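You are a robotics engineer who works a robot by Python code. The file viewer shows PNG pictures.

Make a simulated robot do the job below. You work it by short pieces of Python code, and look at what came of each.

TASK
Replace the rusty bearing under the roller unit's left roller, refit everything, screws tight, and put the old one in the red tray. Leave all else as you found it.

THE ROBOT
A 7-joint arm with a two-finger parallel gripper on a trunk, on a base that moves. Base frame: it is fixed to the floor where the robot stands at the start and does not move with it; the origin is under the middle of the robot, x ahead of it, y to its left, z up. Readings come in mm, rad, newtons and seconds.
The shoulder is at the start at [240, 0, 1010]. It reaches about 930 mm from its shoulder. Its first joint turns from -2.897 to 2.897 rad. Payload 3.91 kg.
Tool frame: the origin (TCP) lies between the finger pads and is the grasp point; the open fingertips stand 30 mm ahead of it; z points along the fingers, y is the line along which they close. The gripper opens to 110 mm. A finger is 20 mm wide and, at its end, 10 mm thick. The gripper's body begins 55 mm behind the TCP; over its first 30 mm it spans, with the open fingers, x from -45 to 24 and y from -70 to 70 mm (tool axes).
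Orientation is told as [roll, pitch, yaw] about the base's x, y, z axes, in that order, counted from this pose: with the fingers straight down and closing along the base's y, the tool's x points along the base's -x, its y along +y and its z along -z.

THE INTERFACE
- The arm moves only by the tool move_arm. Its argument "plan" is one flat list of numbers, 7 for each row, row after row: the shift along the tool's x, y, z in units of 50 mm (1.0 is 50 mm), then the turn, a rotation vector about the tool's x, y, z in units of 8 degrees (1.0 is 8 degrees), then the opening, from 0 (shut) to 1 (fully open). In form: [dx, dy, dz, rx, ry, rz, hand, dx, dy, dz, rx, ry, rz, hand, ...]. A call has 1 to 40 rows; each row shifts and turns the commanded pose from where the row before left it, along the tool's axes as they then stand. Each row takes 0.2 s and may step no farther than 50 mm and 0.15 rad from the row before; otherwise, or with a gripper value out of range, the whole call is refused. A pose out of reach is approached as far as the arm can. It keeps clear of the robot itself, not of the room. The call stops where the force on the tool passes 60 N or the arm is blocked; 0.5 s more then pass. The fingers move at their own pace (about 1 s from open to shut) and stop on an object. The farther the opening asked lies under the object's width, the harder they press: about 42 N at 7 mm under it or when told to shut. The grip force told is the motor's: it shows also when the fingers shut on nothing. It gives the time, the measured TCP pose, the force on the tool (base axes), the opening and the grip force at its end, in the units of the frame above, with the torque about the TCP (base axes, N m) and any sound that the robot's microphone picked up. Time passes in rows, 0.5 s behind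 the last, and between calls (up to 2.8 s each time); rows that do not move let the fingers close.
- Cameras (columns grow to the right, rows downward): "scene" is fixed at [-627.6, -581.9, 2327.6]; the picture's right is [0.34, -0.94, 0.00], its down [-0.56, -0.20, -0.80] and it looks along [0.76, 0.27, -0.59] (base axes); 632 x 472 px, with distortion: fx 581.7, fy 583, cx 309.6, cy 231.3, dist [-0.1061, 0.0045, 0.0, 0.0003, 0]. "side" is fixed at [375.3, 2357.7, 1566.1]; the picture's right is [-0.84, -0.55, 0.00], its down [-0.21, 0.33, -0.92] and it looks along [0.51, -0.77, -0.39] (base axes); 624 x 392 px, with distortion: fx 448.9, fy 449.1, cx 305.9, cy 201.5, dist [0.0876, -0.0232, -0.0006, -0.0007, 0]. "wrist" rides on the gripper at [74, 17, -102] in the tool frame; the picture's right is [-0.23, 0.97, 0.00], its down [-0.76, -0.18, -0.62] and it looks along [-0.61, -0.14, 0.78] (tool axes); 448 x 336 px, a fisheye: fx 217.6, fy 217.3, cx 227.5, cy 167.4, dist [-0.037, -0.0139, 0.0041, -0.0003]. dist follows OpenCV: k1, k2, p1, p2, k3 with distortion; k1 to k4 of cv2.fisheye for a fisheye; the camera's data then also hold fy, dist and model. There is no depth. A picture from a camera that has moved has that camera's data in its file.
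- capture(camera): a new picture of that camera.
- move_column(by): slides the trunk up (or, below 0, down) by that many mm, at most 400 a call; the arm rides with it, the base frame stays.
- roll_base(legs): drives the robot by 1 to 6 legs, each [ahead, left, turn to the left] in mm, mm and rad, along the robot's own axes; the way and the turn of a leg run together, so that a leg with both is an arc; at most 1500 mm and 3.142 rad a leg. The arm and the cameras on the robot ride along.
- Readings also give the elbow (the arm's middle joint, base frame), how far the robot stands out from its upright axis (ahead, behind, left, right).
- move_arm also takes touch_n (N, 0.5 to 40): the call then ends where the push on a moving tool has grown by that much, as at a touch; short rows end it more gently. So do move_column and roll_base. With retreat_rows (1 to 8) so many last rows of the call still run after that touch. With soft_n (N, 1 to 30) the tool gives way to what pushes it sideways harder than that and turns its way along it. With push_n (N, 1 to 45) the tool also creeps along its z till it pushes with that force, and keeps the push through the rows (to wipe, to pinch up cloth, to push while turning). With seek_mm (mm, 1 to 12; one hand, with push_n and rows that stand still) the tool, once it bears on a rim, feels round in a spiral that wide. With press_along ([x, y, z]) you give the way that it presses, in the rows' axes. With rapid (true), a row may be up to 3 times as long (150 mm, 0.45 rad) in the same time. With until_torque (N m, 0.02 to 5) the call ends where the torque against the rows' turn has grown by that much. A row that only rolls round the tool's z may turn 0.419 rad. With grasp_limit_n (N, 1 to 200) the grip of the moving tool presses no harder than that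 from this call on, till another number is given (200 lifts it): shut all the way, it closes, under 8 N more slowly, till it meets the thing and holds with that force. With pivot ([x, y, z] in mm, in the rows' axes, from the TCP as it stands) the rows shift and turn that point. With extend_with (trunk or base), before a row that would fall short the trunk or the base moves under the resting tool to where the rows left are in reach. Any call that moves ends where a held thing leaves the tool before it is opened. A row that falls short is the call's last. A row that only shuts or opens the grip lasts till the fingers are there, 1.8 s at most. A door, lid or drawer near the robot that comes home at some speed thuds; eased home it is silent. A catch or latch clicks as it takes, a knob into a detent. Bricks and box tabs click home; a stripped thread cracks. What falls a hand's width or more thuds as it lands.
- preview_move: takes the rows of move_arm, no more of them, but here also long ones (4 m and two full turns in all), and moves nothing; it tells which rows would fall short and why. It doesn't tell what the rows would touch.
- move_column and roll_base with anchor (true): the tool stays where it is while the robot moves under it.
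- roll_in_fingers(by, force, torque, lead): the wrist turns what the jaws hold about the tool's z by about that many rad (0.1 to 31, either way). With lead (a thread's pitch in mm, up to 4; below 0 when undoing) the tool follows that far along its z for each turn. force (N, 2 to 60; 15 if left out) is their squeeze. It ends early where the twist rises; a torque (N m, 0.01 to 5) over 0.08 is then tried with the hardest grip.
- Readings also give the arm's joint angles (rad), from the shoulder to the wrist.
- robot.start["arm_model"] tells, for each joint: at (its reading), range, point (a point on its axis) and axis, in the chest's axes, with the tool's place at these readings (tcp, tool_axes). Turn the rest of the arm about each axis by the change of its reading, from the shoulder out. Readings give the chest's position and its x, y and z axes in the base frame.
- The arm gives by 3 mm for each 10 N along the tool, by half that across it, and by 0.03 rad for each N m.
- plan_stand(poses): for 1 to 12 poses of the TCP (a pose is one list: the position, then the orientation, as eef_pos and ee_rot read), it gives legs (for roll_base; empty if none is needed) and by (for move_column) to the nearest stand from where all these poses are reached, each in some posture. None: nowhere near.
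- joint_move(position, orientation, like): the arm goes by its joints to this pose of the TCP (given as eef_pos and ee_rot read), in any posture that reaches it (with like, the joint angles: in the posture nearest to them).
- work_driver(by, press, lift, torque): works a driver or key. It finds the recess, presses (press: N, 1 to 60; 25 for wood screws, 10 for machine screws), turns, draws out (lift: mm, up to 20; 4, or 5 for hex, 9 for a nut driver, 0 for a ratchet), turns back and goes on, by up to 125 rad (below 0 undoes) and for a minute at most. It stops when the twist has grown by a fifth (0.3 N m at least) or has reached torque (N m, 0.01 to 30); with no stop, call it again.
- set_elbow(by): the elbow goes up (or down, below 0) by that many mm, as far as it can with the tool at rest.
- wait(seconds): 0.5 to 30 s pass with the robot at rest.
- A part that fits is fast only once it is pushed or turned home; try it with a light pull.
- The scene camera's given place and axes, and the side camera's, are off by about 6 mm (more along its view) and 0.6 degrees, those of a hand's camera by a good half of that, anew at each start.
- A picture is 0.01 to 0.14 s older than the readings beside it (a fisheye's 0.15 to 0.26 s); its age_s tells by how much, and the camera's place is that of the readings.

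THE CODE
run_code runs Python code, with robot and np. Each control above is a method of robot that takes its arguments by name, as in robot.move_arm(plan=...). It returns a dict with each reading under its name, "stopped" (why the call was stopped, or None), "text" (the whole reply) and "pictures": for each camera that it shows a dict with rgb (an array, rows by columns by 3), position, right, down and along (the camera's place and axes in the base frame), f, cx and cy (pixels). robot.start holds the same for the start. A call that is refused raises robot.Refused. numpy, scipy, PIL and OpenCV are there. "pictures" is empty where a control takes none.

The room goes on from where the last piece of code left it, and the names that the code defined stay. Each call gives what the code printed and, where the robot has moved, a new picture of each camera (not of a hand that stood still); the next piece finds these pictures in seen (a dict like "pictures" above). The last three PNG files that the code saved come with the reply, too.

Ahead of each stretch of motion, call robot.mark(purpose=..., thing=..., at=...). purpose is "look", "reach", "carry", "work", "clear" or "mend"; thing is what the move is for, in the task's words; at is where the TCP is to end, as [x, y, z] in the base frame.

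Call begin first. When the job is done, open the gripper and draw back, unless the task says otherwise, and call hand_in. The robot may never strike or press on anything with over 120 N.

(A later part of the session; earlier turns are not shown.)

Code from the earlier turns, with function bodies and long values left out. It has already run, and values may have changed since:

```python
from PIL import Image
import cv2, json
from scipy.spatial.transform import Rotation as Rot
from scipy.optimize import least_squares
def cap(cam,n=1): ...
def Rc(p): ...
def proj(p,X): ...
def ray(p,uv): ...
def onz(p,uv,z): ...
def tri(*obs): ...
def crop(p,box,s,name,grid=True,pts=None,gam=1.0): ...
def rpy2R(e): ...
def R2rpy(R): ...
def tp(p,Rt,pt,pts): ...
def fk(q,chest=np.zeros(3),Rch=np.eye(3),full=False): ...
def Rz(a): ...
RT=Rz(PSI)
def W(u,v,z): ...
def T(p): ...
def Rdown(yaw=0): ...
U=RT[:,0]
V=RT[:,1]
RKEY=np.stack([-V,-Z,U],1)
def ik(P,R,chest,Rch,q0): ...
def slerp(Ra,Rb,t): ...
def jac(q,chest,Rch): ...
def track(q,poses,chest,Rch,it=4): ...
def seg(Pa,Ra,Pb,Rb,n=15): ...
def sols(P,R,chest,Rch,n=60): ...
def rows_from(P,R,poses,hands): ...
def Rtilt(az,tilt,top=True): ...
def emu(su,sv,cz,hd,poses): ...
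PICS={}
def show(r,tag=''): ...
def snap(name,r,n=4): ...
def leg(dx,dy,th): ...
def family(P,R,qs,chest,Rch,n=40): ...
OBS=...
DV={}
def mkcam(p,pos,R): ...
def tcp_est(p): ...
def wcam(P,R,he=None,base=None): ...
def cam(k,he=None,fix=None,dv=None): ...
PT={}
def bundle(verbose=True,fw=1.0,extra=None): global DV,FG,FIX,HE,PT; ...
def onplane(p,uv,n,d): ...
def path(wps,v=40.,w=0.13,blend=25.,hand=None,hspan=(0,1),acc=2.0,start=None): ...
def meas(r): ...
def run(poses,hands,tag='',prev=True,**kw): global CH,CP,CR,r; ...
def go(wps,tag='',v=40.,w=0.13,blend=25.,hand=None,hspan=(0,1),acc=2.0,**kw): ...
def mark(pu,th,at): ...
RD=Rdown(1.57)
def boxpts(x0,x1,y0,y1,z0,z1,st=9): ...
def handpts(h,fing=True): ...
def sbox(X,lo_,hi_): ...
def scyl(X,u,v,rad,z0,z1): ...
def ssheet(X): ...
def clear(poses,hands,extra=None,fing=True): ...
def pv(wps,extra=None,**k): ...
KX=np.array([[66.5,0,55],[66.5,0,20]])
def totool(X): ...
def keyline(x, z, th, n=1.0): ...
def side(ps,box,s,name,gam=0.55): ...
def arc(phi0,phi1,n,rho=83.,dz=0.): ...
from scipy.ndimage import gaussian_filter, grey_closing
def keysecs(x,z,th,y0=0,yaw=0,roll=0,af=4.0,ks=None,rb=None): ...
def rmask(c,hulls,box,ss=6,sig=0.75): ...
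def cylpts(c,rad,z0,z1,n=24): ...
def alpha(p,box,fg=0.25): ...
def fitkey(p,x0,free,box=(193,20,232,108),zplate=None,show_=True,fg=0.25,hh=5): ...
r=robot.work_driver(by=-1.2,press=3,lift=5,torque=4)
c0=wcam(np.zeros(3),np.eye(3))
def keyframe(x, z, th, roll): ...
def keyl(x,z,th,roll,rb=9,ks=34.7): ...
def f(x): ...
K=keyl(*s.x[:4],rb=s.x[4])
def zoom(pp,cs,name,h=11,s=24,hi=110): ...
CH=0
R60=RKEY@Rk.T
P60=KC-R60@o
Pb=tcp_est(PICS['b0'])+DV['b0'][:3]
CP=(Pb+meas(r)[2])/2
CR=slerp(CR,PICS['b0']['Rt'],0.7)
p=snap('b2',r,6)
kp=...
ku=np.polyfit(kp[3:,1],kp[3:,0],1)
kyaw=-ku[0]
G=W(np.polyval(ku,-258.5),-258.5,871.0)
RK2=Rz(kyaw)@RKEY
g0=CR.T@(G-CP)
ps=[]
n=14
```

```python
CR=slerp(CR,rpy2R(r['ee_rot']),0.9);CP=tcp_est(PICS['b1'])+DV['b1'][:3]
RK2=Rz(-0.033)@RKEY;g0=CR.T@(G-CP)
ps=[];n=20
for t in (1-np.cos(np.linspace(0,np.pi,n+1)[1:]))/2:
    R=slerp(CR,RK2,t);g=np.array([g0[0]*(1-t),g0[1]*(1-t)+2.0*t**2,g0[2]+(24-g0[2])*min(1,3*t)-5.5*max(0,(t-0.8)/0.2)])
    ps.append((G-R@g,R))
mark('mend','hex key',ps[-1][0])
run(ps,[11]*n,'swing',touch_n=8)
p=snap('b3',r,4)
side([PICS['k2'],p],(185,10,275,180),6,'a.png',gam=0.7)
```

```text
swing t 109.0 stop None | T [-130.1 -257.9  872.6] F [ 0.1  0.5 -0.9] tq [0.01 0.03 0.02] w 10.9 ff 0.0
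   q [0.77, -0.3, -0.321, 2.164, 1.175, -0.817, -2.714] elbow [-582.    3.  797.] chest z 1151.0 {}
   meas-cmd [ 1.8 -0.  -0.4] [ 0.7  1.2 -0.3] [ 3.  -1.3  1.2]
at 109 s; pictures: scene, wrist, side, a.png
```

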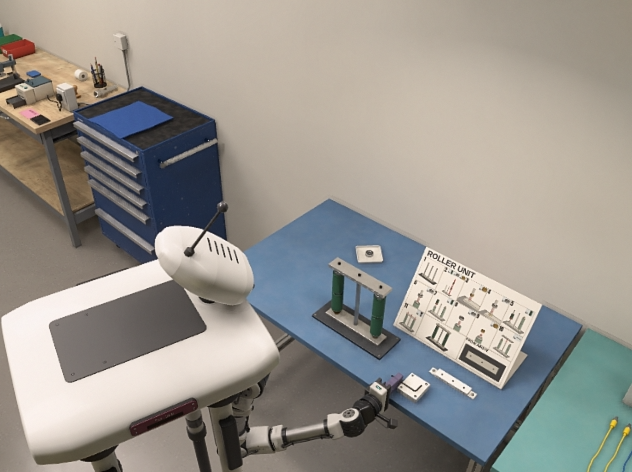

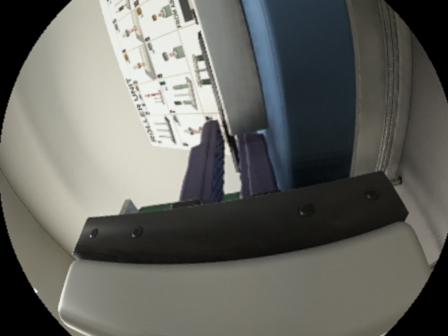

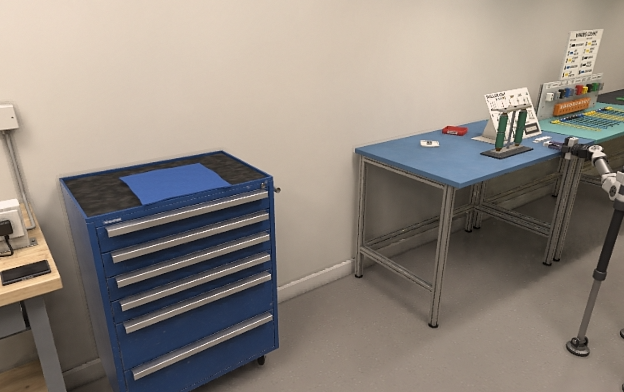

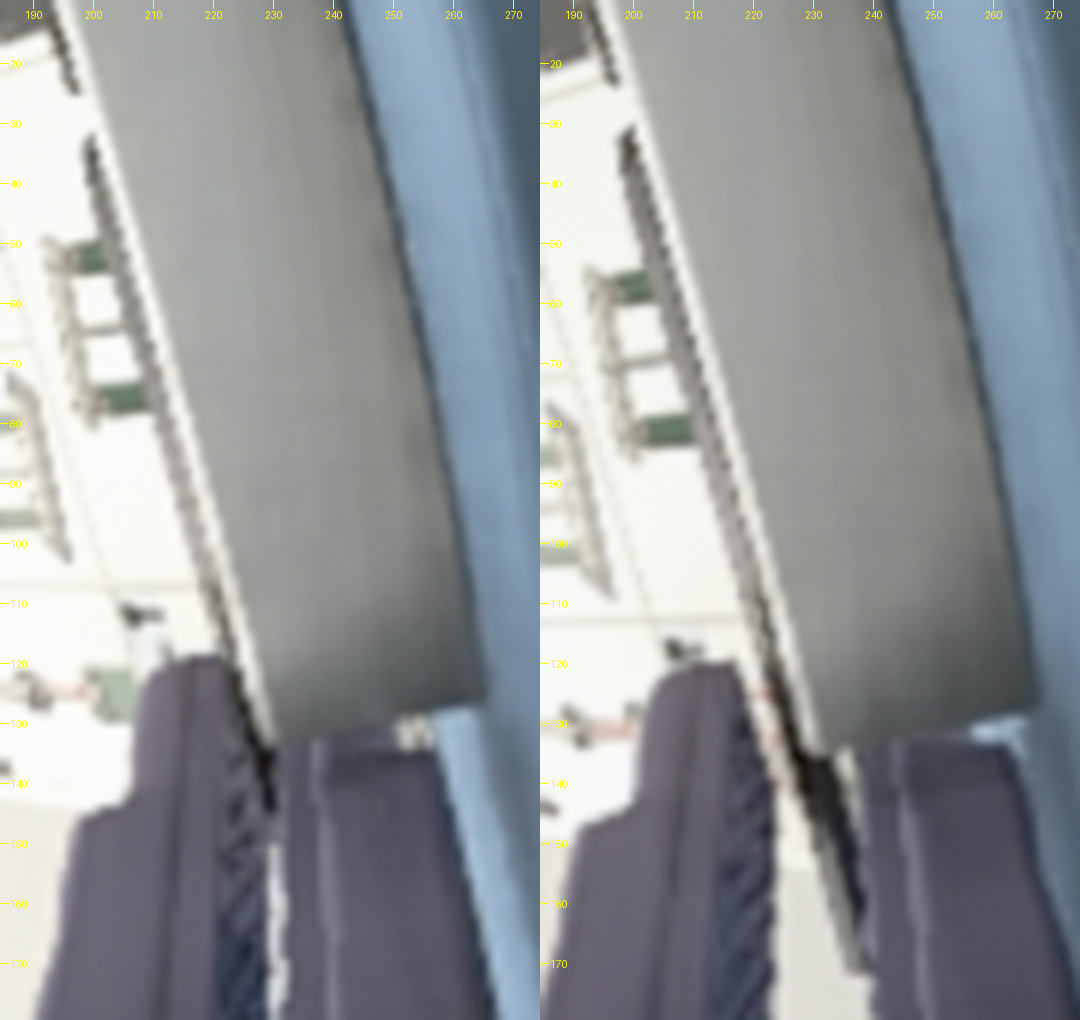

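```python
run([(CP+[0,0,-0.6],CR)]*4,[0]*4,'grip')
KEYPOSE=(CP.copy(),CR.copy())
tgt=W(-14,-120,1195)
cands={'a':[(W(-135,-258,922),slerp(RK2,RD,0.04)),(W(-40,-255,965),slerp(RKEY,RD,0.3)),(W(-10,-235,1170),slerp(RKEY,RD,0.92)),(tgt,RD)],
'b':[(W(-135,-258,910),slerp(RK2,RD,0.3)),(W(-110,-255,950),slerp(RKEY,RD,0.6)),(W(-30,-235,1175),RD),(tgt,RD)],
'c':[(W(-137,-258,900),slerp(RK2,RD,0.02)),(W(-135,-258,935),slerp(RK2,RD,0.5)),(W(-70,-245,1150),slerp(RKEY,RD,0.9)),(tgt,RD)]}
for k,wp in cands.items(): print(k,pv(wp,KX,v=30,blend=30,acc=3))
```

```text
grip t 110.3 stop None | T [-130.1 -257.9  872.5] F [-0.2 -1.1  0.5] tq [0.01 0.   0.  ] w 3.7 ff 42.4
   q [0.77, -0.3, -0.321, 2.164, 1.176, -0.817, -2.714] elbow [-582.    3.  797.] chest z 1151.0 {}
   meas-cmd [ 1.8 -0.   0.1] [0.7 1.2 0.5] [ 3.  -1.3  1.2]
a ('every row is in reach', 19, {'table': (5.9, 0), 'block': (4.1, 0), 'holder': (71.7, 4), 'unit': (69.8, 16)})
b ('every row is in reach', 22, {'table': (6.2, 0), 'block': (4.1, 0), 'holder': (72.1, 0), 'unit': (70.9, 19)})
c ('every row is in reach', 22, {'table': (6.5, 0), 'block': (4.1, 0), 'holder': (73.5, 0), 'unit': (64.5, 18)})
at 110 s; pictures: scene, wrist, side
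```

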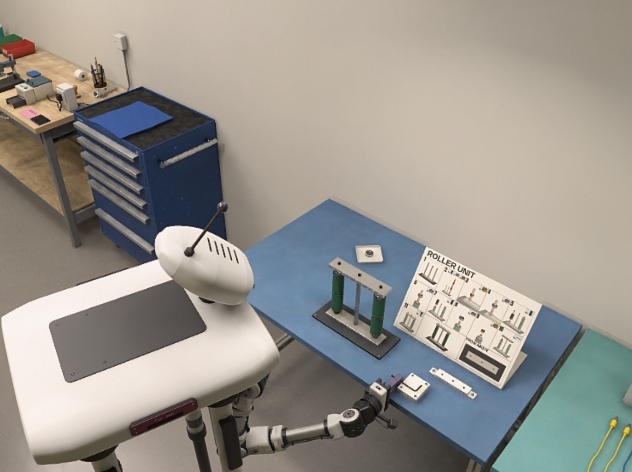

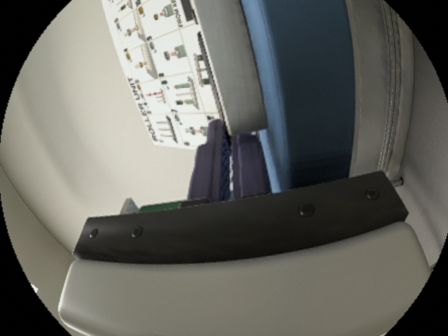

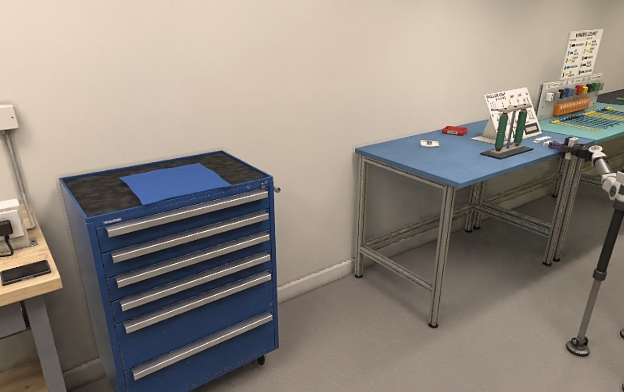

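```python
mark('carry','hex key',W(-13,-25,1160))
go([(W(-134,-258,900),slerp(RK2,RD,0.03)),(W(-125,-256,975),slerp(RK2,RD,0.55))],'lift',v=25,blend=25,acc=2.5)
p=snap('c0',r,3)
KN=keyl(68,17.5,0,0)
crop(p,(170,0,270,160),6,'a.png',gam=0.7,pts=proj(c0,KN[::16]))
```

```text
lift t 112.8 stop None | T [-124.6 -256.8  974.9] F [0.  0.5 0.1] tq [ 0.01 -0.01 -0.01] w 3.7 ff 42.2
   q [0.674, 0.393, -0.473, 2.32, 0.511, -1.937, -1.677] elbow [-452. -202.  829.] chest z 1150.9 {}
   meas-cmd [ 0.4 -0.8 -0.1] [-0.8  0.2  1. ] [ 3.5 -5.2  4.3]
at 113 s; pictures: scene, wrist, side, a.png
```

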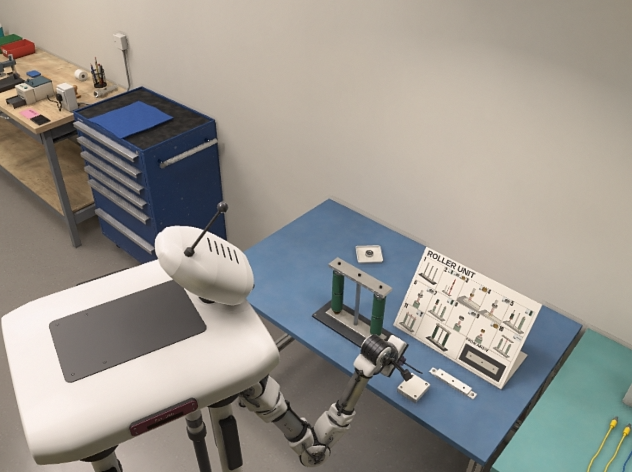

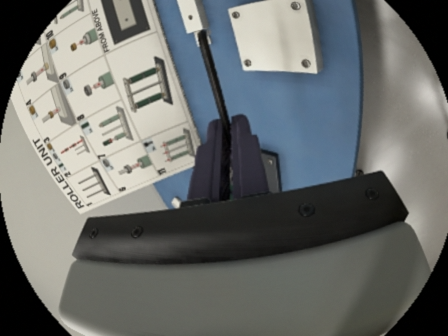

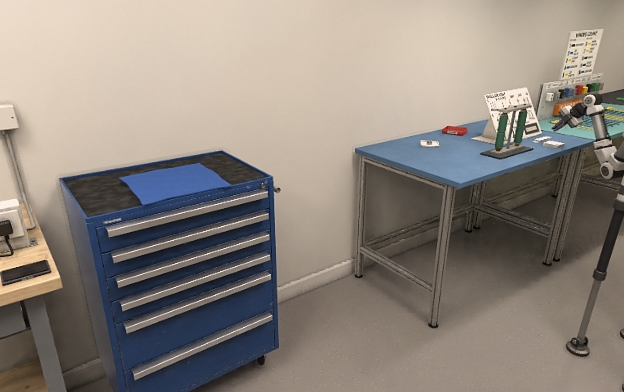

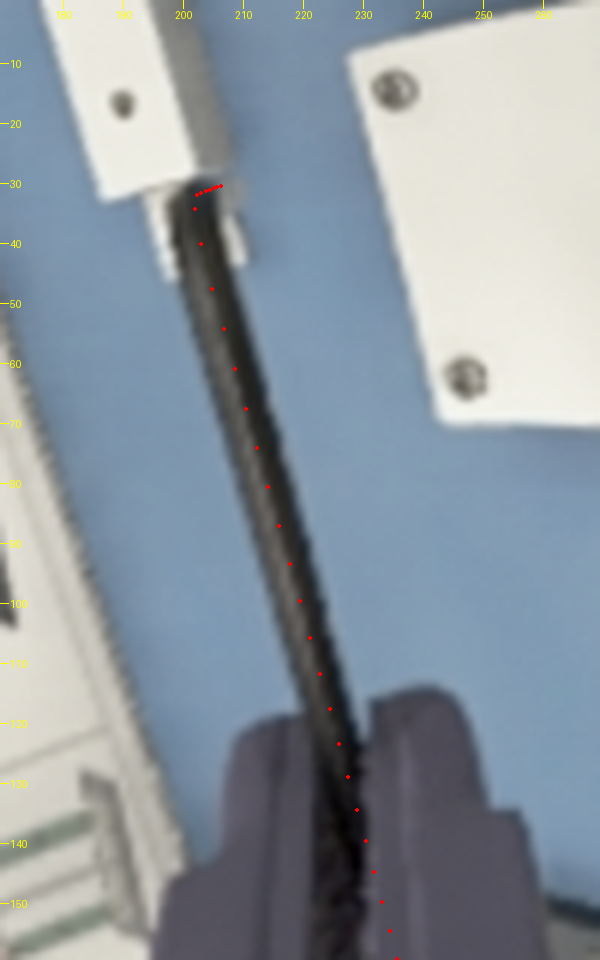

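```python
CR=slerp(CR,rpy2R(r['ee_rot']),0.6)
tg=W(-13,-27,1161)
wp=[(W(-70,-240,1140),slerp(RKEY,RD,0.92)),(W(-25,-150,1200),RD),(W(-13,-40,1185),RD),(tg,RD)]
print(pv(wp,KX,v=28,blend=35,acc=3))
go(wp,'carry',v=28,blend=35,acc=3)
p=snap('c1',r,6)
crop(p,(170,0,270,160),7,'a.png',gam=0.7,pts=proj(c0,KN[::16]))
```

```text
('every row is in reach', 19, {'block': (69.2, 0), 'unit': (15.0, 18)})
carry t 117.1 stop None | T [ -12.7  -26.  1158.8] F [ 0.3 -0.2  0.1] tq [ 0.01 -0.05 -0.04] w 3.7 ff 41.8
   q [0.37, 1.871, -1.346, 1.44, 1.852, -1.824, -0.74] elbow [-272. -258. 1265.] chest z 1150.7 {}
   meas-cmd [ 0.3  1.  -2.2] [-0.6  2.1 -2.2] [ 2.  4. -3.]
at 117 s; pictures: scene, wrist, side, a.png
```

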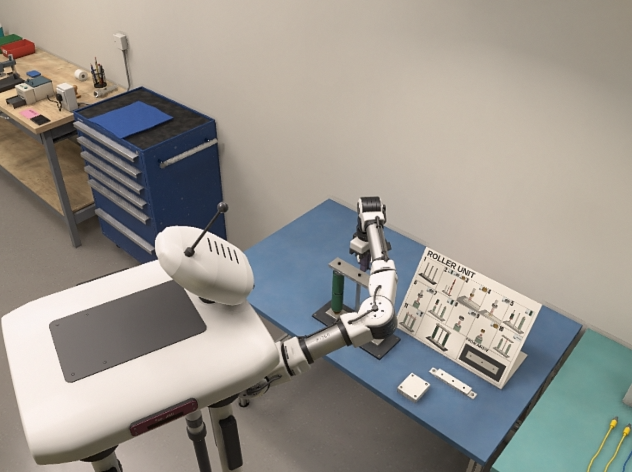

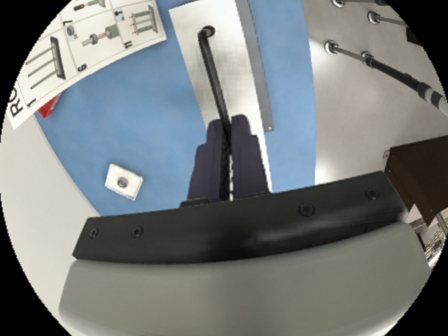

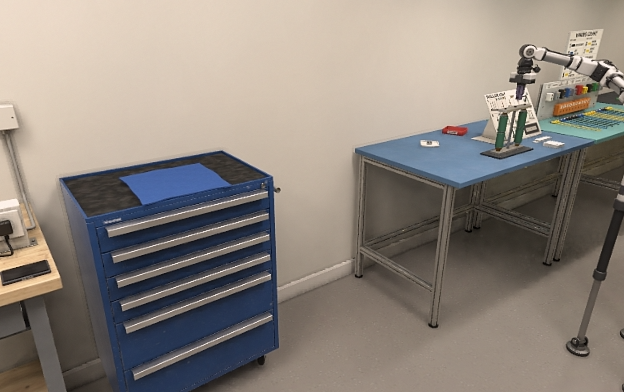

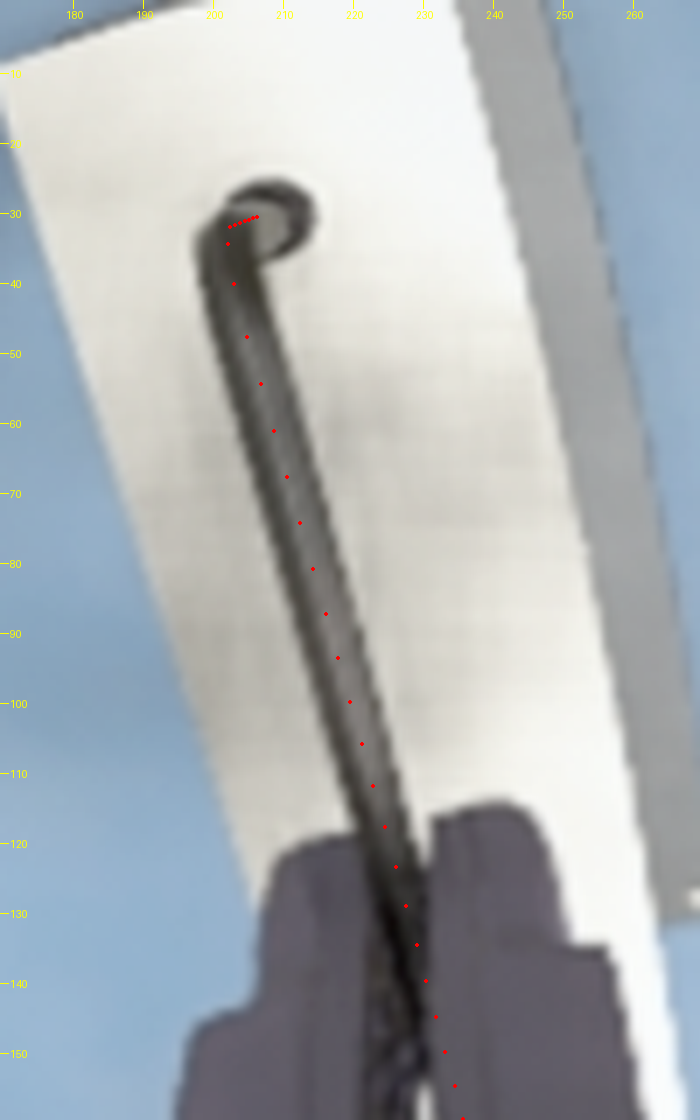

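```python
def fit2(p,x0,free,zplate,box=(192,18,222,60),name='a.png',hh=6.):
    # layers: plate, head, key faces; the shades are solved linearly
    g=p['rgb'].astype(float).mean(2)[box[1]:box[3],box[0]:box[2]];c=wcam(np.zeros(3),np.eye(3));x0=np.array(x0,float)
    sc=np.array([.3,.5,.01,.2,.004,.1,.5,.3,.3,.1,.01]);ss=8;H,Wd=g.shape
    yy,xx=np.mgrid[:H,:Wd]
    def mk(y):
        x=x0.copy();x[free]+=y*sc[free];S=keysecs(x[0],x[1],x[2],x[3],x[4],x[10],x[5],rb=x[6])
        lab=np.zeros((H*ss,Wd*ss),np.uint8)
        def poly(pts,l):
            uv=(proj(c,pts)-np.array(box[:2])+.5)*ss-.5
            cv2.fillConvexPoly(lab,cv2.convexHull((uv*16).round().astype(np.int32)),int(l),cv2.LINE_8,4)
        if zplate: poly(cylpts(x[7:9],x[9],zplate-hh,zplate),1)
        F=[]
        for i in range(len(S)-1):
            for k in range(6):
                q=np.array([S[i,k],S[i,(k+1)%6],S[i+1,(k+1)%6],S[i+1,k]]);m=q.mean(0);nrm=m-(S[i].mean(0)+S[i+1].mean(0))/2
                if nrm@(c['position']-m)>0: F.append((m[2],q,2+k+6*(0 if i<5 else 1 if i<8 else 2 if i<11 else 3)))
        for _,q,l in sorted(F,key=lambda a:-a[0]): poly(q,l)
        B=[]
        for l in range(26):
            m=(lab==l)
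            if m.any():
                b=gaussian_filter(cv2.resize(m.astype(np.float32),(Wd,H),interpolation=cv2.INTER_AREA),0.5)
                B.append(b)
                if l==0: B+=[b*(xx/Wd-.5),b*(yy/H-.5)]
        B=np.array(B).reshape(len(B),-1).T
        co=np.linalg.solve(B.T@B+0.02*np.eye(B.shape[1]),B.T@g.ravel()+0.02*70)
        return x,(B@co).reshape(g.shape),S
    s=least_squares(lambda y:(mk(y-10)[1]-g).ravel(),np.zeros(len(free))+10,diff_step=0.06,loss='soft_l1',f_scale=12)
    x,m,S=mk(s.x-10)
    if name: Image.fromarray(np.clip(np.hstack([g,m,128+2*(g-m)]),0,255).astype(np.uint8)).resize((3*Wd*14,H*14),Image.BICUBIC).save(name)
    return x,round(s.cost),S[-1].mean(0)
for th in(0,0.03):
    print(fit2(PICS['c1'],[67.5,17.5,th,0,0,4.8,9,67,0,4.9,0],[0,2,3,4,5,6,7,8,9,10],68.3))
```

```text
(array([67.87, 17.5 ,  0.06,  0.16,  0.01,  4.87,  8.55, 67.04, -0.47,  4.75, -0.01]), 43963, array([65.92,  0.36, 52.14]))
(array([67.75, 17.5 ,  0.06,  0.14,  0.01,  4.87,  8.6 , 67.05, -0.5 ,  4.75, -0.  ]), 43599, array([65.85,  0.15, 52.15]))
at 117 s; pictures: a.png
```

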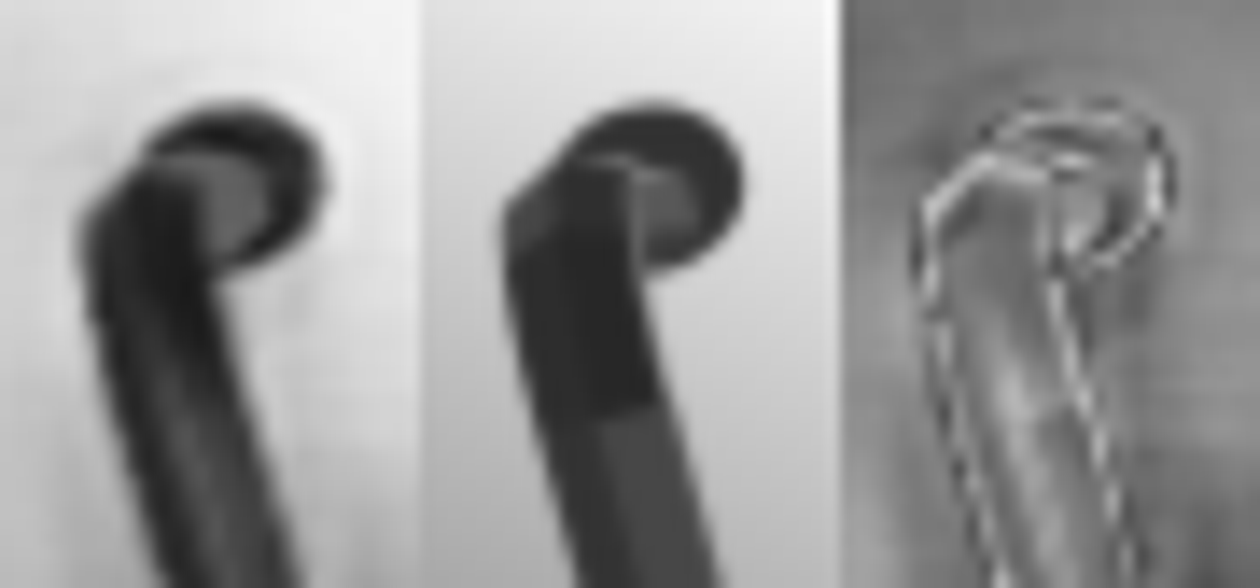

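```python
x1=fit2(PICS['c1'],[67.7,21.3,0.055,0.1,0.005,4.87,8.6,67,-0.5,4.75,0],[0,2,3,4,7,8,10],68.3,name=None);print(x1)
KP=x1[0].copy();TIP=x1[2].copy()
# re-base my record of the commanded pose on the readings
Pm=(tcp_est(PICS['c1'])*2+meas(r)[2])/3;Rm=PICS['c1']['Rt'];print(T(Pm),T(CP))
CP=Pm;CR=Rm
def headw(P,R,xy,zplate): return P+R@np.array([xy[0],xy[1],zplate-6])
H=headw(CP,CR,KP[7:9],68.3);print('head',T(H))
def Rk(yaw): return Rdown(yaw)@Rot.from_euler('y',0.045).as_matrix()
def tip_pose(X,yaw): R=Rk(yaw);return (X-R@TIP,R)
H[2]=1096.7
mark('reach','right screw',tip_pose(H,1.57)[0])
go([tip_pose(H+[0,0,2.0],1.57)],'near',v=3)
def zpl(P,R,X): return (R.T@(np.array([X[0],X[1],1090.7])-P))[2]
def look(name,X,free=(7,8),n=5,img='a.png'):
    p=snap(name,r,n);zp=zpl(CP,CR,X);x=KP.copy();x[7:9]=(CR.T@(np.array([X[0],X[1],1093.7])-CP))[:2]
    o=fit2(p,x,list(free),zp,name=img);ax=CR.T@np.array([0,0,-1.])
    hc=np.array([o[0][7],o[0][8],zp-3]);tipd=o[2]-hc;e=-(tipd-ax*(tipd@ax))
    print(name,'head-tip (tool)',e[:2].round(2),'table',((CR@e)@RT)[:2].round(2),'fit',o[0][[0,2,3,10]].round(3),o[1],'tip',o[2])
    return CR@e
e=look('c2',H)
```

```text
(array([67.98, 21.3 ,  0.06, -0.13,  0.03,  4.87,  8.6 , 67.05, -0.47,  4.75, -0.01]), 47936, array([65.84,  0.16, 55.93]))
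[ -13.55  -25.37 1158.77] [ -13.  -27. 1161.]
head [ -13.58  -92.29 1096.33]
near t 118.5 stop None | T [ -12.4  -26.  1153.8] F [ 0.3 -0.1  0.5] tq [ 0.03 -0.01 -0.02] w 3.7 ff 42.0
   q [0.361, 1.88, -1.365, 1.45, 1.826, -1.831, -0.735] elbow [-270. -256. 1265.] chest z 1150.8 {}
   meas-cmd [ 1.  -2.   2.2] [ 0.3 -1.4  3.3] [-3.  -6.  -1.7]
c2 head-tip (tool) [-1.46  1.13] table [-1.13  1.46] fit [67.98  0.06 -0.13 -0.01] 53929 tip [65.84  0.16 55.93]
at 119 s; pictures: scene, wrist, side, a.png
```

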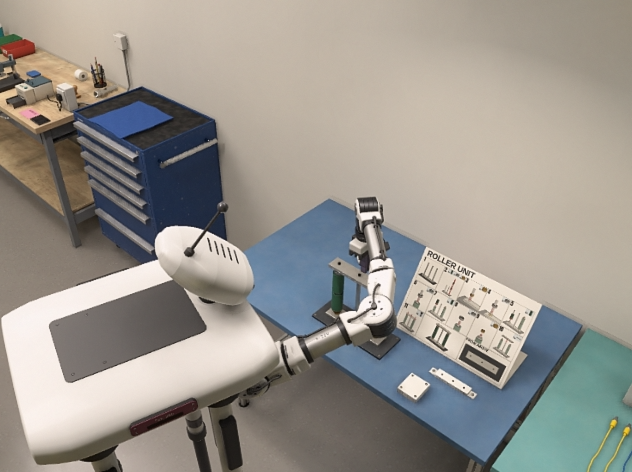

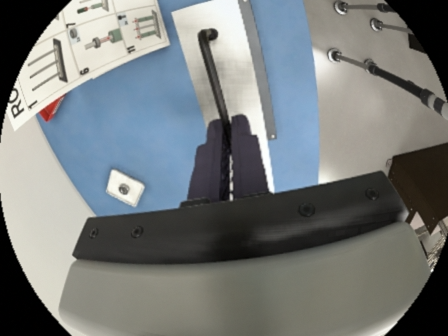

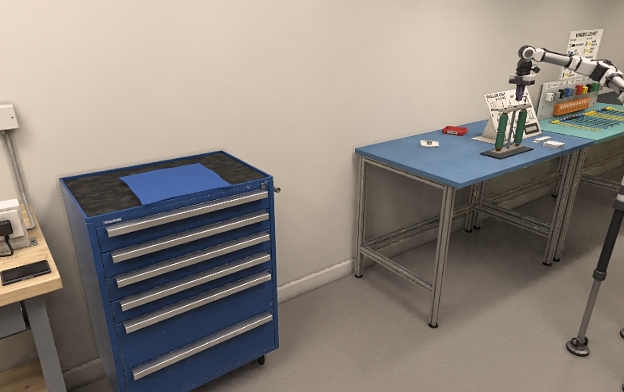

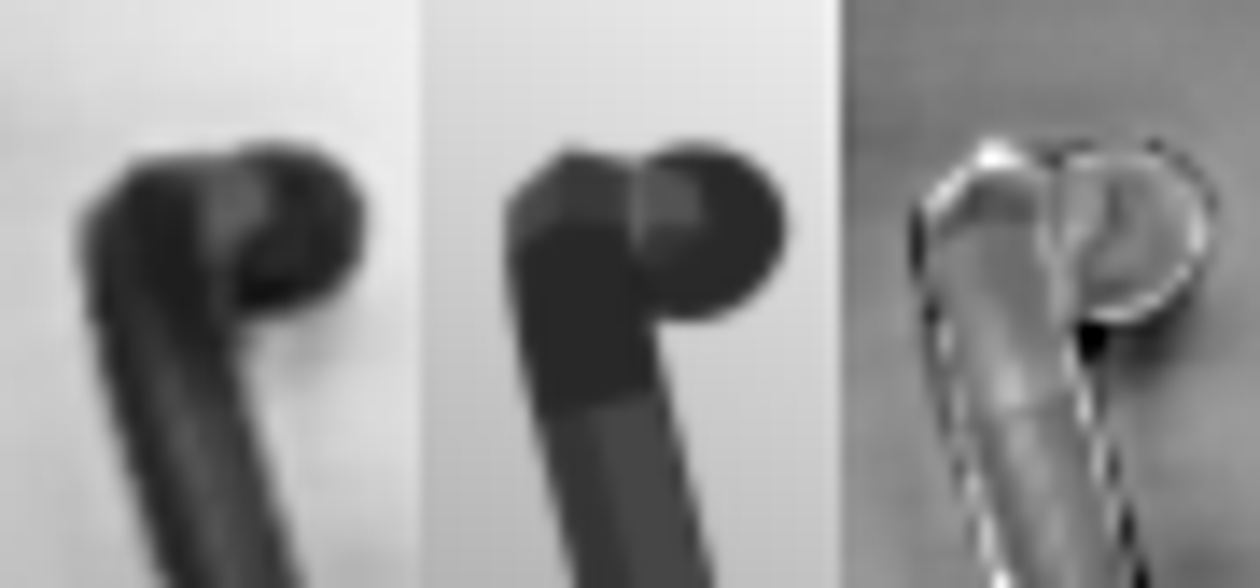

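```python
CP=CP+RT@np.array([0.4,-1.6,2.4]);CR=cv2.Rodrigues(RT@np.array([-.002,-.005,0.]))[0]@CR
def run(poses,hands,tag='',prev=True,**kw):
    global CP,CR,CH,r
    plan=rows_from(CP,CR,poses,[min(1,max(0,h/110)) for h in hands])
    assert len(poses)<=40,len(poses)
    if prev:
        t=robot.preview_move(plan=plan)['text']
        if 'fall short' in t: raise RuntimeError(t)
    r=robot.move_arm(plan=plan,**kw);show(r,tag)
    P,R,P2=meas(r);CH=hands[-1];Pm=(P+P2)/2
    if 'mean force' in r: print('   meanF',(np.array(r['mean force'])@RT).round(2))
    ex=[l for l in r['text'].split('\n') if l.split(':')[0] not in('t','eef_pos','ee_rot','force','mean force','wrist_torque','width','finger_force','joint angles','elbow','trunk travel left (down, up)','robot x, y, heading','stands out','chest position','chest axes','stopped')]
    if ex: print('   >>',ex)
    if r['stopped'] is None: CP,CR=poses[-1]
    else:
        al=[(CP,CR)]+list(poses);best=None
        for a,b in zip(al[:-1],al[1:]):
            for t in np.linspace(0,1,21):
                q=(a[0]+(b[0]-a[0])*t,slerp(a[1],b[1],t));d=q[0]-Pm
                if 'push_n' in kw: d=d-q[1][:,2]*(d@q[1][:,2])
                c_=np.linalg.norm(d)+100*np.linalg.norm(q[1]-R)
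                if best is None or c_<best[0]: best=(c_,q)
        CP,CR=best[1]
    if 'push_n' in kw: CP=CP+CR[:,2]*((Pm-CP)@CR[:,2])
    if 'soft_n' in kw or 'seek_mm' in kw: CP=Pm
    print('   meas-cmd',((P-CP)@RT).round(1),((P2-CP)@RT).round(1),(Rot.from_matrix(R@CR.T).as_rotvec()@RT*1000).round(1))
    return r
KP[[0,3,4,10]]=(67.8,0.12,0.005,0);TIP=keysecs(KP[0],KP[1],KP[2],KP[3],KP[4],0,KP[5],rb=KP[6])[-1].mean(0);print(TIP)
e=look('c2',H,img=None)
def tipw(): return CP+CR@TIP
print(T(tipw()))
go([(CP+e+[0,0,-2.0],CR)],'corr',v=2)
e=look('c3',H)
```

```text
[65.66  0.12 55.93]
c2 head-tip (tool) [-1.23  1.  ] table [-1.    1.23] fit [67.8   0.06  0.12  0.  ] 86501 tip [65.66  0.12 55.93]
[ -12.87  -93.81 1101.23]
corr t 119.5 stop None | T [ -12.3  -25.7 1151.7] F [-0.  -0.5 -0.2] tq [-0.02  0.   -0.02] w 3.7 ff 41.5
   q [0.36, 1.876, -1.367, 1.452, 1.822, -1.829, -0.731] elbow [-269. -256. 1266.] chest z 1150.7 {}
   >> ["joints allow a turn about the tool's z of: [3.84, -2.269]"]
   meas-cmd [ 1.7 -1.4 -0.3] [ 1.4 -0.7  0.3] [ 4.  -1.  -1.7]
c3 head-tip (tool) [-0.41  0.17] table [-0.17  0.41] fit [67.8   0.06  0.12  0.  ] 89045 tip [65.66  0.12 55.93]
at 120 s; pictures: scene, wrist, side, a.png
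```

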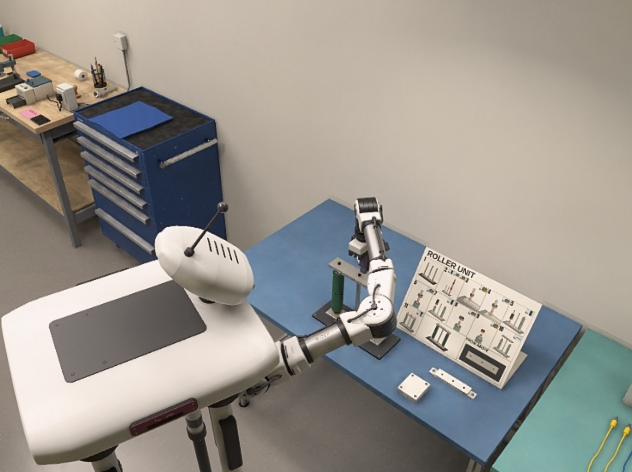

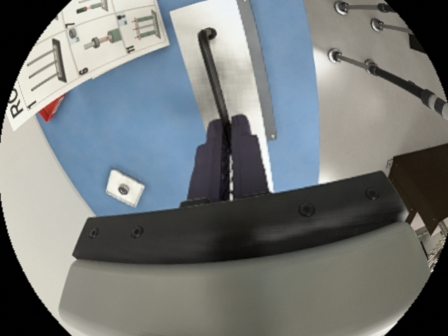

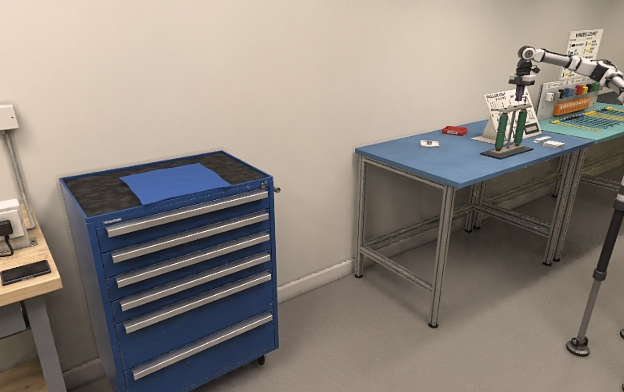

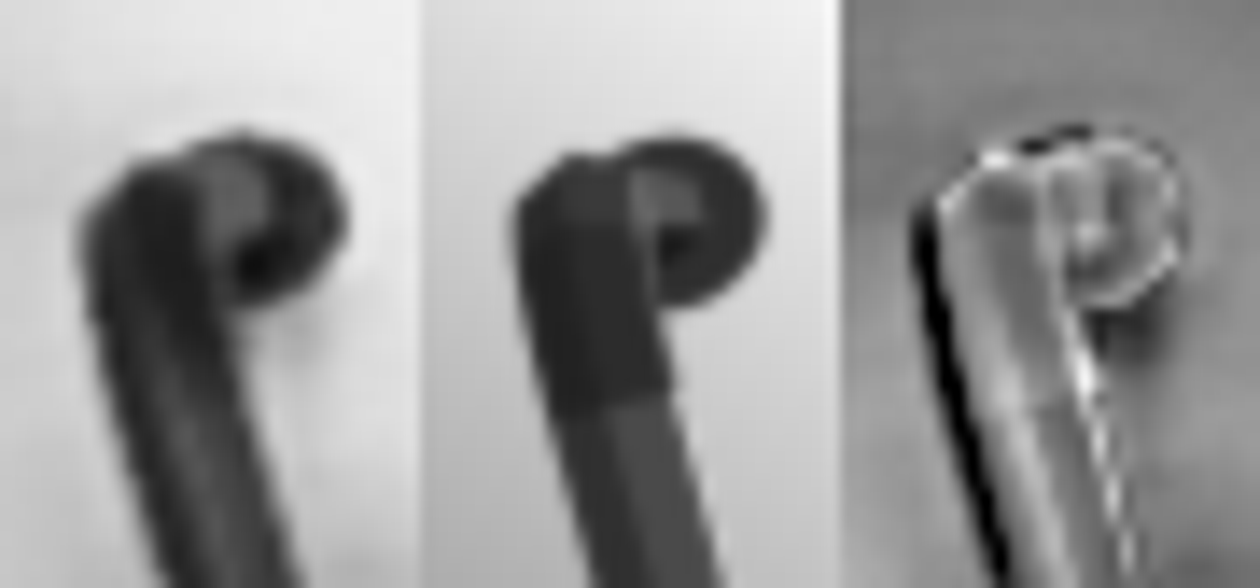

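```python
fs=[fit2(PICS[k],[67.8,19.5,0.055,0.0,0.005,4.87,8.6,hx,hy,4.75,0],[0,2,3,4,7,8],zp,name=None) for k,hx,hy,zp in(('c1',67,-.5,68.3),('c2',64.5,1.1,zpl(CP,CR,H)+2),('c3',65.2,.3,zpl(CP,CR,H)))]
for f_ in fs: print(f_)
KP=np.mean([f_[0] for f_ in fs],0);TIP=np.mean([f_[2] for f_ in fs],0)
e=look('c3',H,img=None)
mark('work','right screw',CP+e+[0,0,-5])
go([(CP+e+[0,0,-1],CR),(CP+e+[0,0,-7],CR)],'touch',v=0.8,blend=0.3,acc=1,touch_n=1.5)
print(T(tipw()))
e=look('c4',H)
```

```text
(array([67.92, 19.5 ,  0.06,  0.06,  0.03,  4.87,  8.6 , 67.05, -0.48,  4.75,  0.  ]), 46863, array([65.94,  0.06, 54.14]))
(array([67.75, 19.5 ,  0.06,  0.  ,  0.02,  4.87,  8.6 , 64.07,  1.15,  4.75,  0.  ]), 49739, array([65.67,  0.  , 54.14]))
(array([67.77, 19.5 ,  0.06, -0.01,  0.01,  4.87,  8.6 , 64.99,  0.3 ,  4.75,  0.  ]), 50174, array([65.58, -0.01, 54.13]))
c3 head-tip (tool) [-0.38  0.24] table [-0.24  0.39] fit [67.81  0.06  0.02  0.  ] 52245 tip [65.73  0.02 54.14]
touch t 122.3 stop stopped in row 10: the force on the tool changed by as much as was asked; the commanded pose now lies on the row's line, as far along as the tool got | T [ -14.2  -25.4 1144.6] F [ 0.3 -0.7  0.2] tq [-0.02 -0.03  0.04] w 3.7 ff 42.0
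   q [0.367, 1.866, -1.368, 1.47, 1.815, -1.822, -0.723] elbow [-272. -258. 1260.] chest z 1150.7 {}
   >> ["joints allow a turn about the tool's z of: [3.84, -2.269]", "stopped in row 10: the force on the tool changed by as much as was asked; the commanded pose now lies on the row's line, as far along as the tool got"]
   meas-cmd [-0.  -1.4 -0.9] [-0.  -1.3  0.9] [ 4.  -1.   0.3]
[ -14.02  -92.19 1094.54]
c4 head-tip (tool) [ 0.32 -0.54] table [ 0.54 -0.32] fit [67.81  0.06  0.02  0.  ] 52871 tip [65.73  0.02 54.14]
at 122 s; pictures: scene, wrist, side, a.png
```

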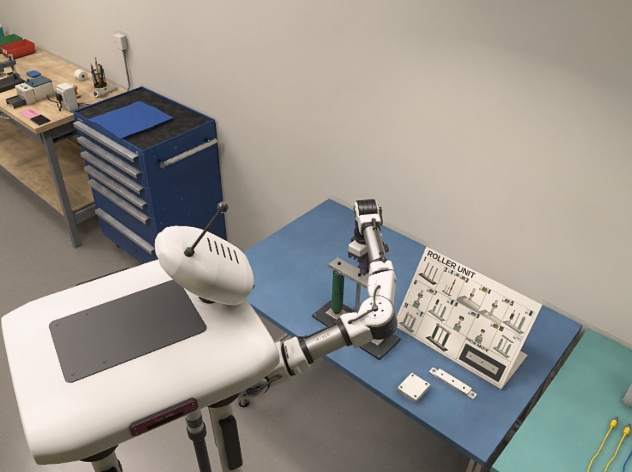

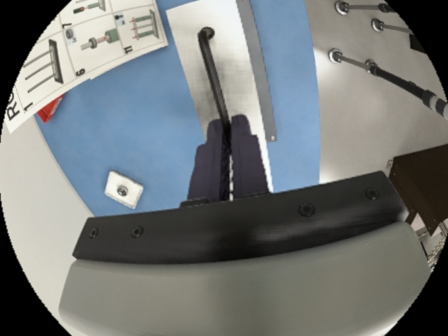

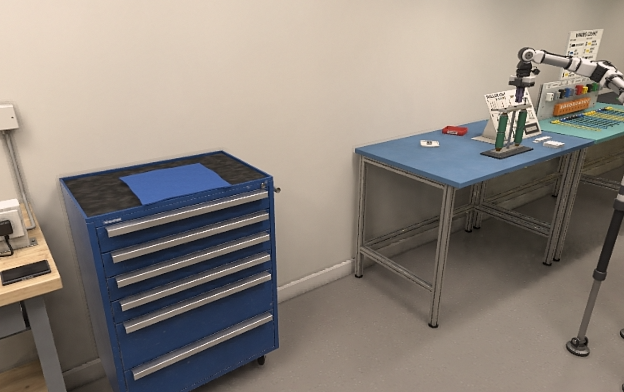

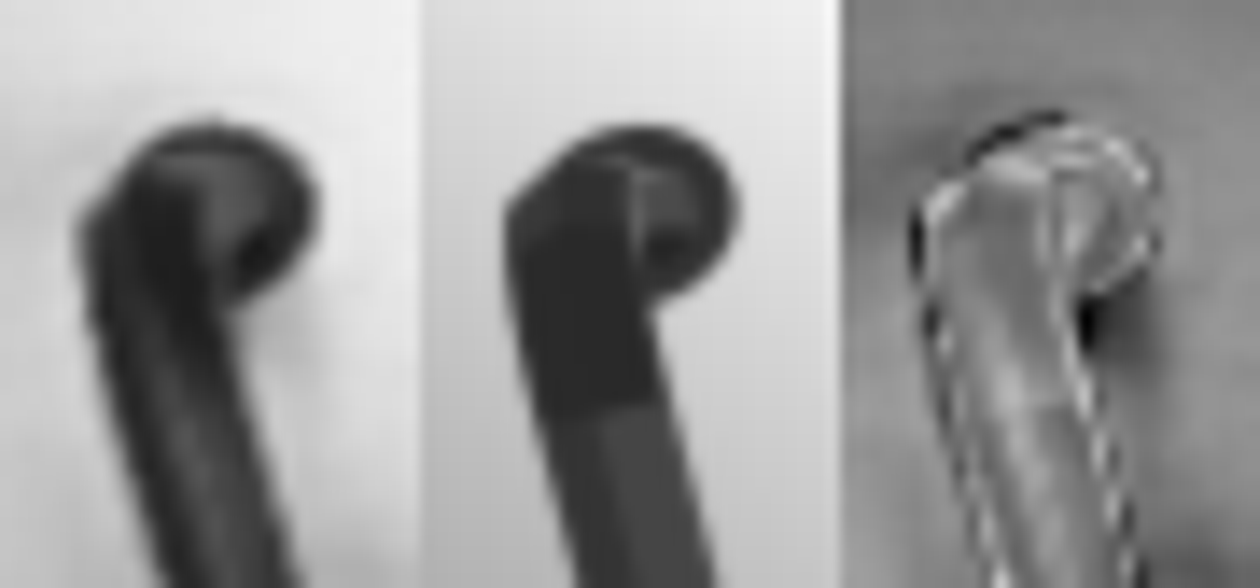

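```python
_rows_from=rows_from
PIV=None
def rows_from(P,R,poses,hands):
    if PIV is None: return _rows_from(P,R,poses,hands)
    return _rows_from(P+R@PIV,R,[(p+r_@PIV,r_) for p,r_ in poses],hands)
def turn(ang,step,tag,shift=np.zeros(3),lead=0,tail=0,**kw):
    global PIV
    n=max(1,int(np.ceil(abs(ang)/step)));X=tipw();ps=[(CP+shift*(i+1)/lead,CR) for i in range(lead)]
    for i in range(1,n+1):
        R=Rz(ang*i/n)@CR;ps.append((X+shift*(1 if lead else i/n)-R@TIP,R))
    ps+=[ps[-1]]*tail
    PIV=TIP.copy()
    try: run(ps,[0]*len(ps),tag,prev=False,pivot=[float(x) for x in TIP],**kw)
    finally: PIV=None
    state()
def yawof(R): return np.arctan2(-(R[:,0]@V),-(R[:,0]@U))
def state():
    P,R,P2=meas(r);F=np.array(r.get('mean force',r['force']));tq=np.array(r['wrist_torque'])
    tt=tq-np.cross(R@TIP/1000,F)
    print('   yaw cmd %.3f meas %.3f'%(yawof(CR),yawof(R)),'tip',T((P+P2)/2+R@TIP).round(1),'cmd',T(tipw()).round(1),'F tool',(R.T@F).round(1),'tq tool',(R.T@tq).round(2),'tq about tip',(tt@RT).round(2))
mark('work','right screw',CP)
turn(0.35,0.03,'seek',shift=0.6*e,lead=4,push_n=2.5,until_torque=0.3)
e=look('c5',H,free=(0,2,3,7,8))
```

```text
seek t 125.9 stop None | T [ -38.3  -29.3 1144.5] F [-0.3  1.6  1.7] tq [-0.04  0.01  0.02] w 3.7 ff 41.7
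   q [0.419, 1.827, -1.309, 1.585, 1.792, -1.843, -1.014] elbow [-279. -274. 1250.] chest z 1150.8 {}
   >> ["joints allow a turn about the tool's z of: [4.014, -1.92]"]
   meas-cmd [-1.1 -0.8  0.2] [-0.4  0.6 -0.3] [-3.8 -1.4  1.2]
   yaw cmd 1.920 meas 1.921 tip [ -14.3  -92.7 1093.5] cmd [ -13.7  -92.4 1093.3] F tool [-1.5 -0.3 -1.8] tq tool [-0.02  0.03 -0.02] tq about tip [-0.01  0.03  0.  ]
c5 head-tip (tool) [0.78 0.03] table [ 0.24 -0.75] fit [67.83  0.06 -0.    0.  ] 51920 tip [65.84 -0.   54.14]
at 126 s; pictures: scene, wrist, side, a.png
```

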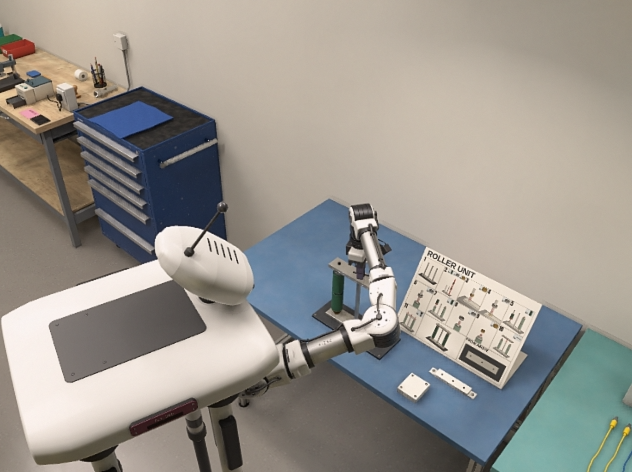

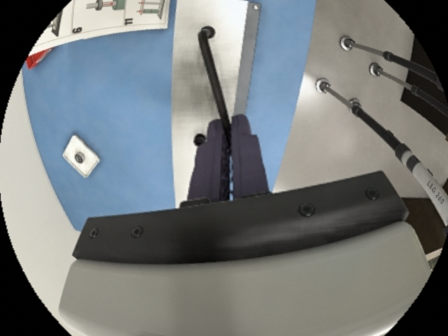

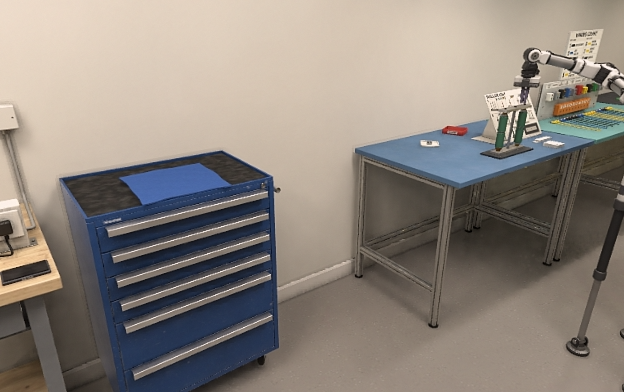

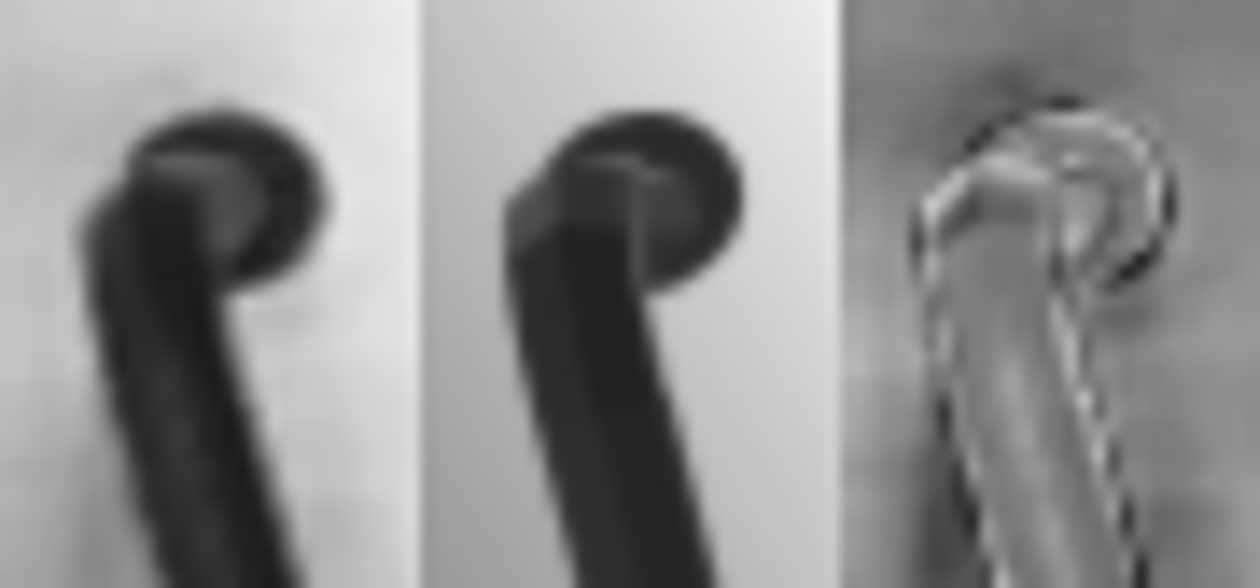

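```python
turn(0.38,0.03,'seek2',shift=0.6*e,lead=2,push_n=2.5,until_torque=0.3)
e=look('c6',H,free=(0,2,3,7,8))
```

```text
seek2 t 129.3 stop None | T [ -59.1  -41.6 1144.1] F [-2.   2.6  3.5] tq [-0.02 -0.06  0.  ] w 3.7 ff 42.1
   q [0.483, 1.778, -1.243, 1.681, 1.778, -1.874, -1.356] elbow [-289. -297. 1235.] chest z 1150.8 {}
   >> ["joints allow a turn about the tool's z of: [4.363, -1.571]"]
   meas-cmd [ 0.   0.6 -0.1] [-0.4  1.   0.1] [0.2 2.8 0.1]
   yaw cmd 2.300 meas 2.300 tip [ -13.9  -92.1 1093.1] cmd [ -13.5  -92.9 1093.3] F tool [-3.2 -0.3 -3.6] tq tool [0.03 0.05 0.  ] tq about tip [ 0.02 -0.01 -0.02]
c6 head-tip (tool) [2.81 0.31] table [ 1.64 -2.3 ] fit [68.15  0.12  0.03  0.  ] 105976 tip [63.94  0.03 53.94]
at 129 s; pictures: scene, wrist, side, a.png
```

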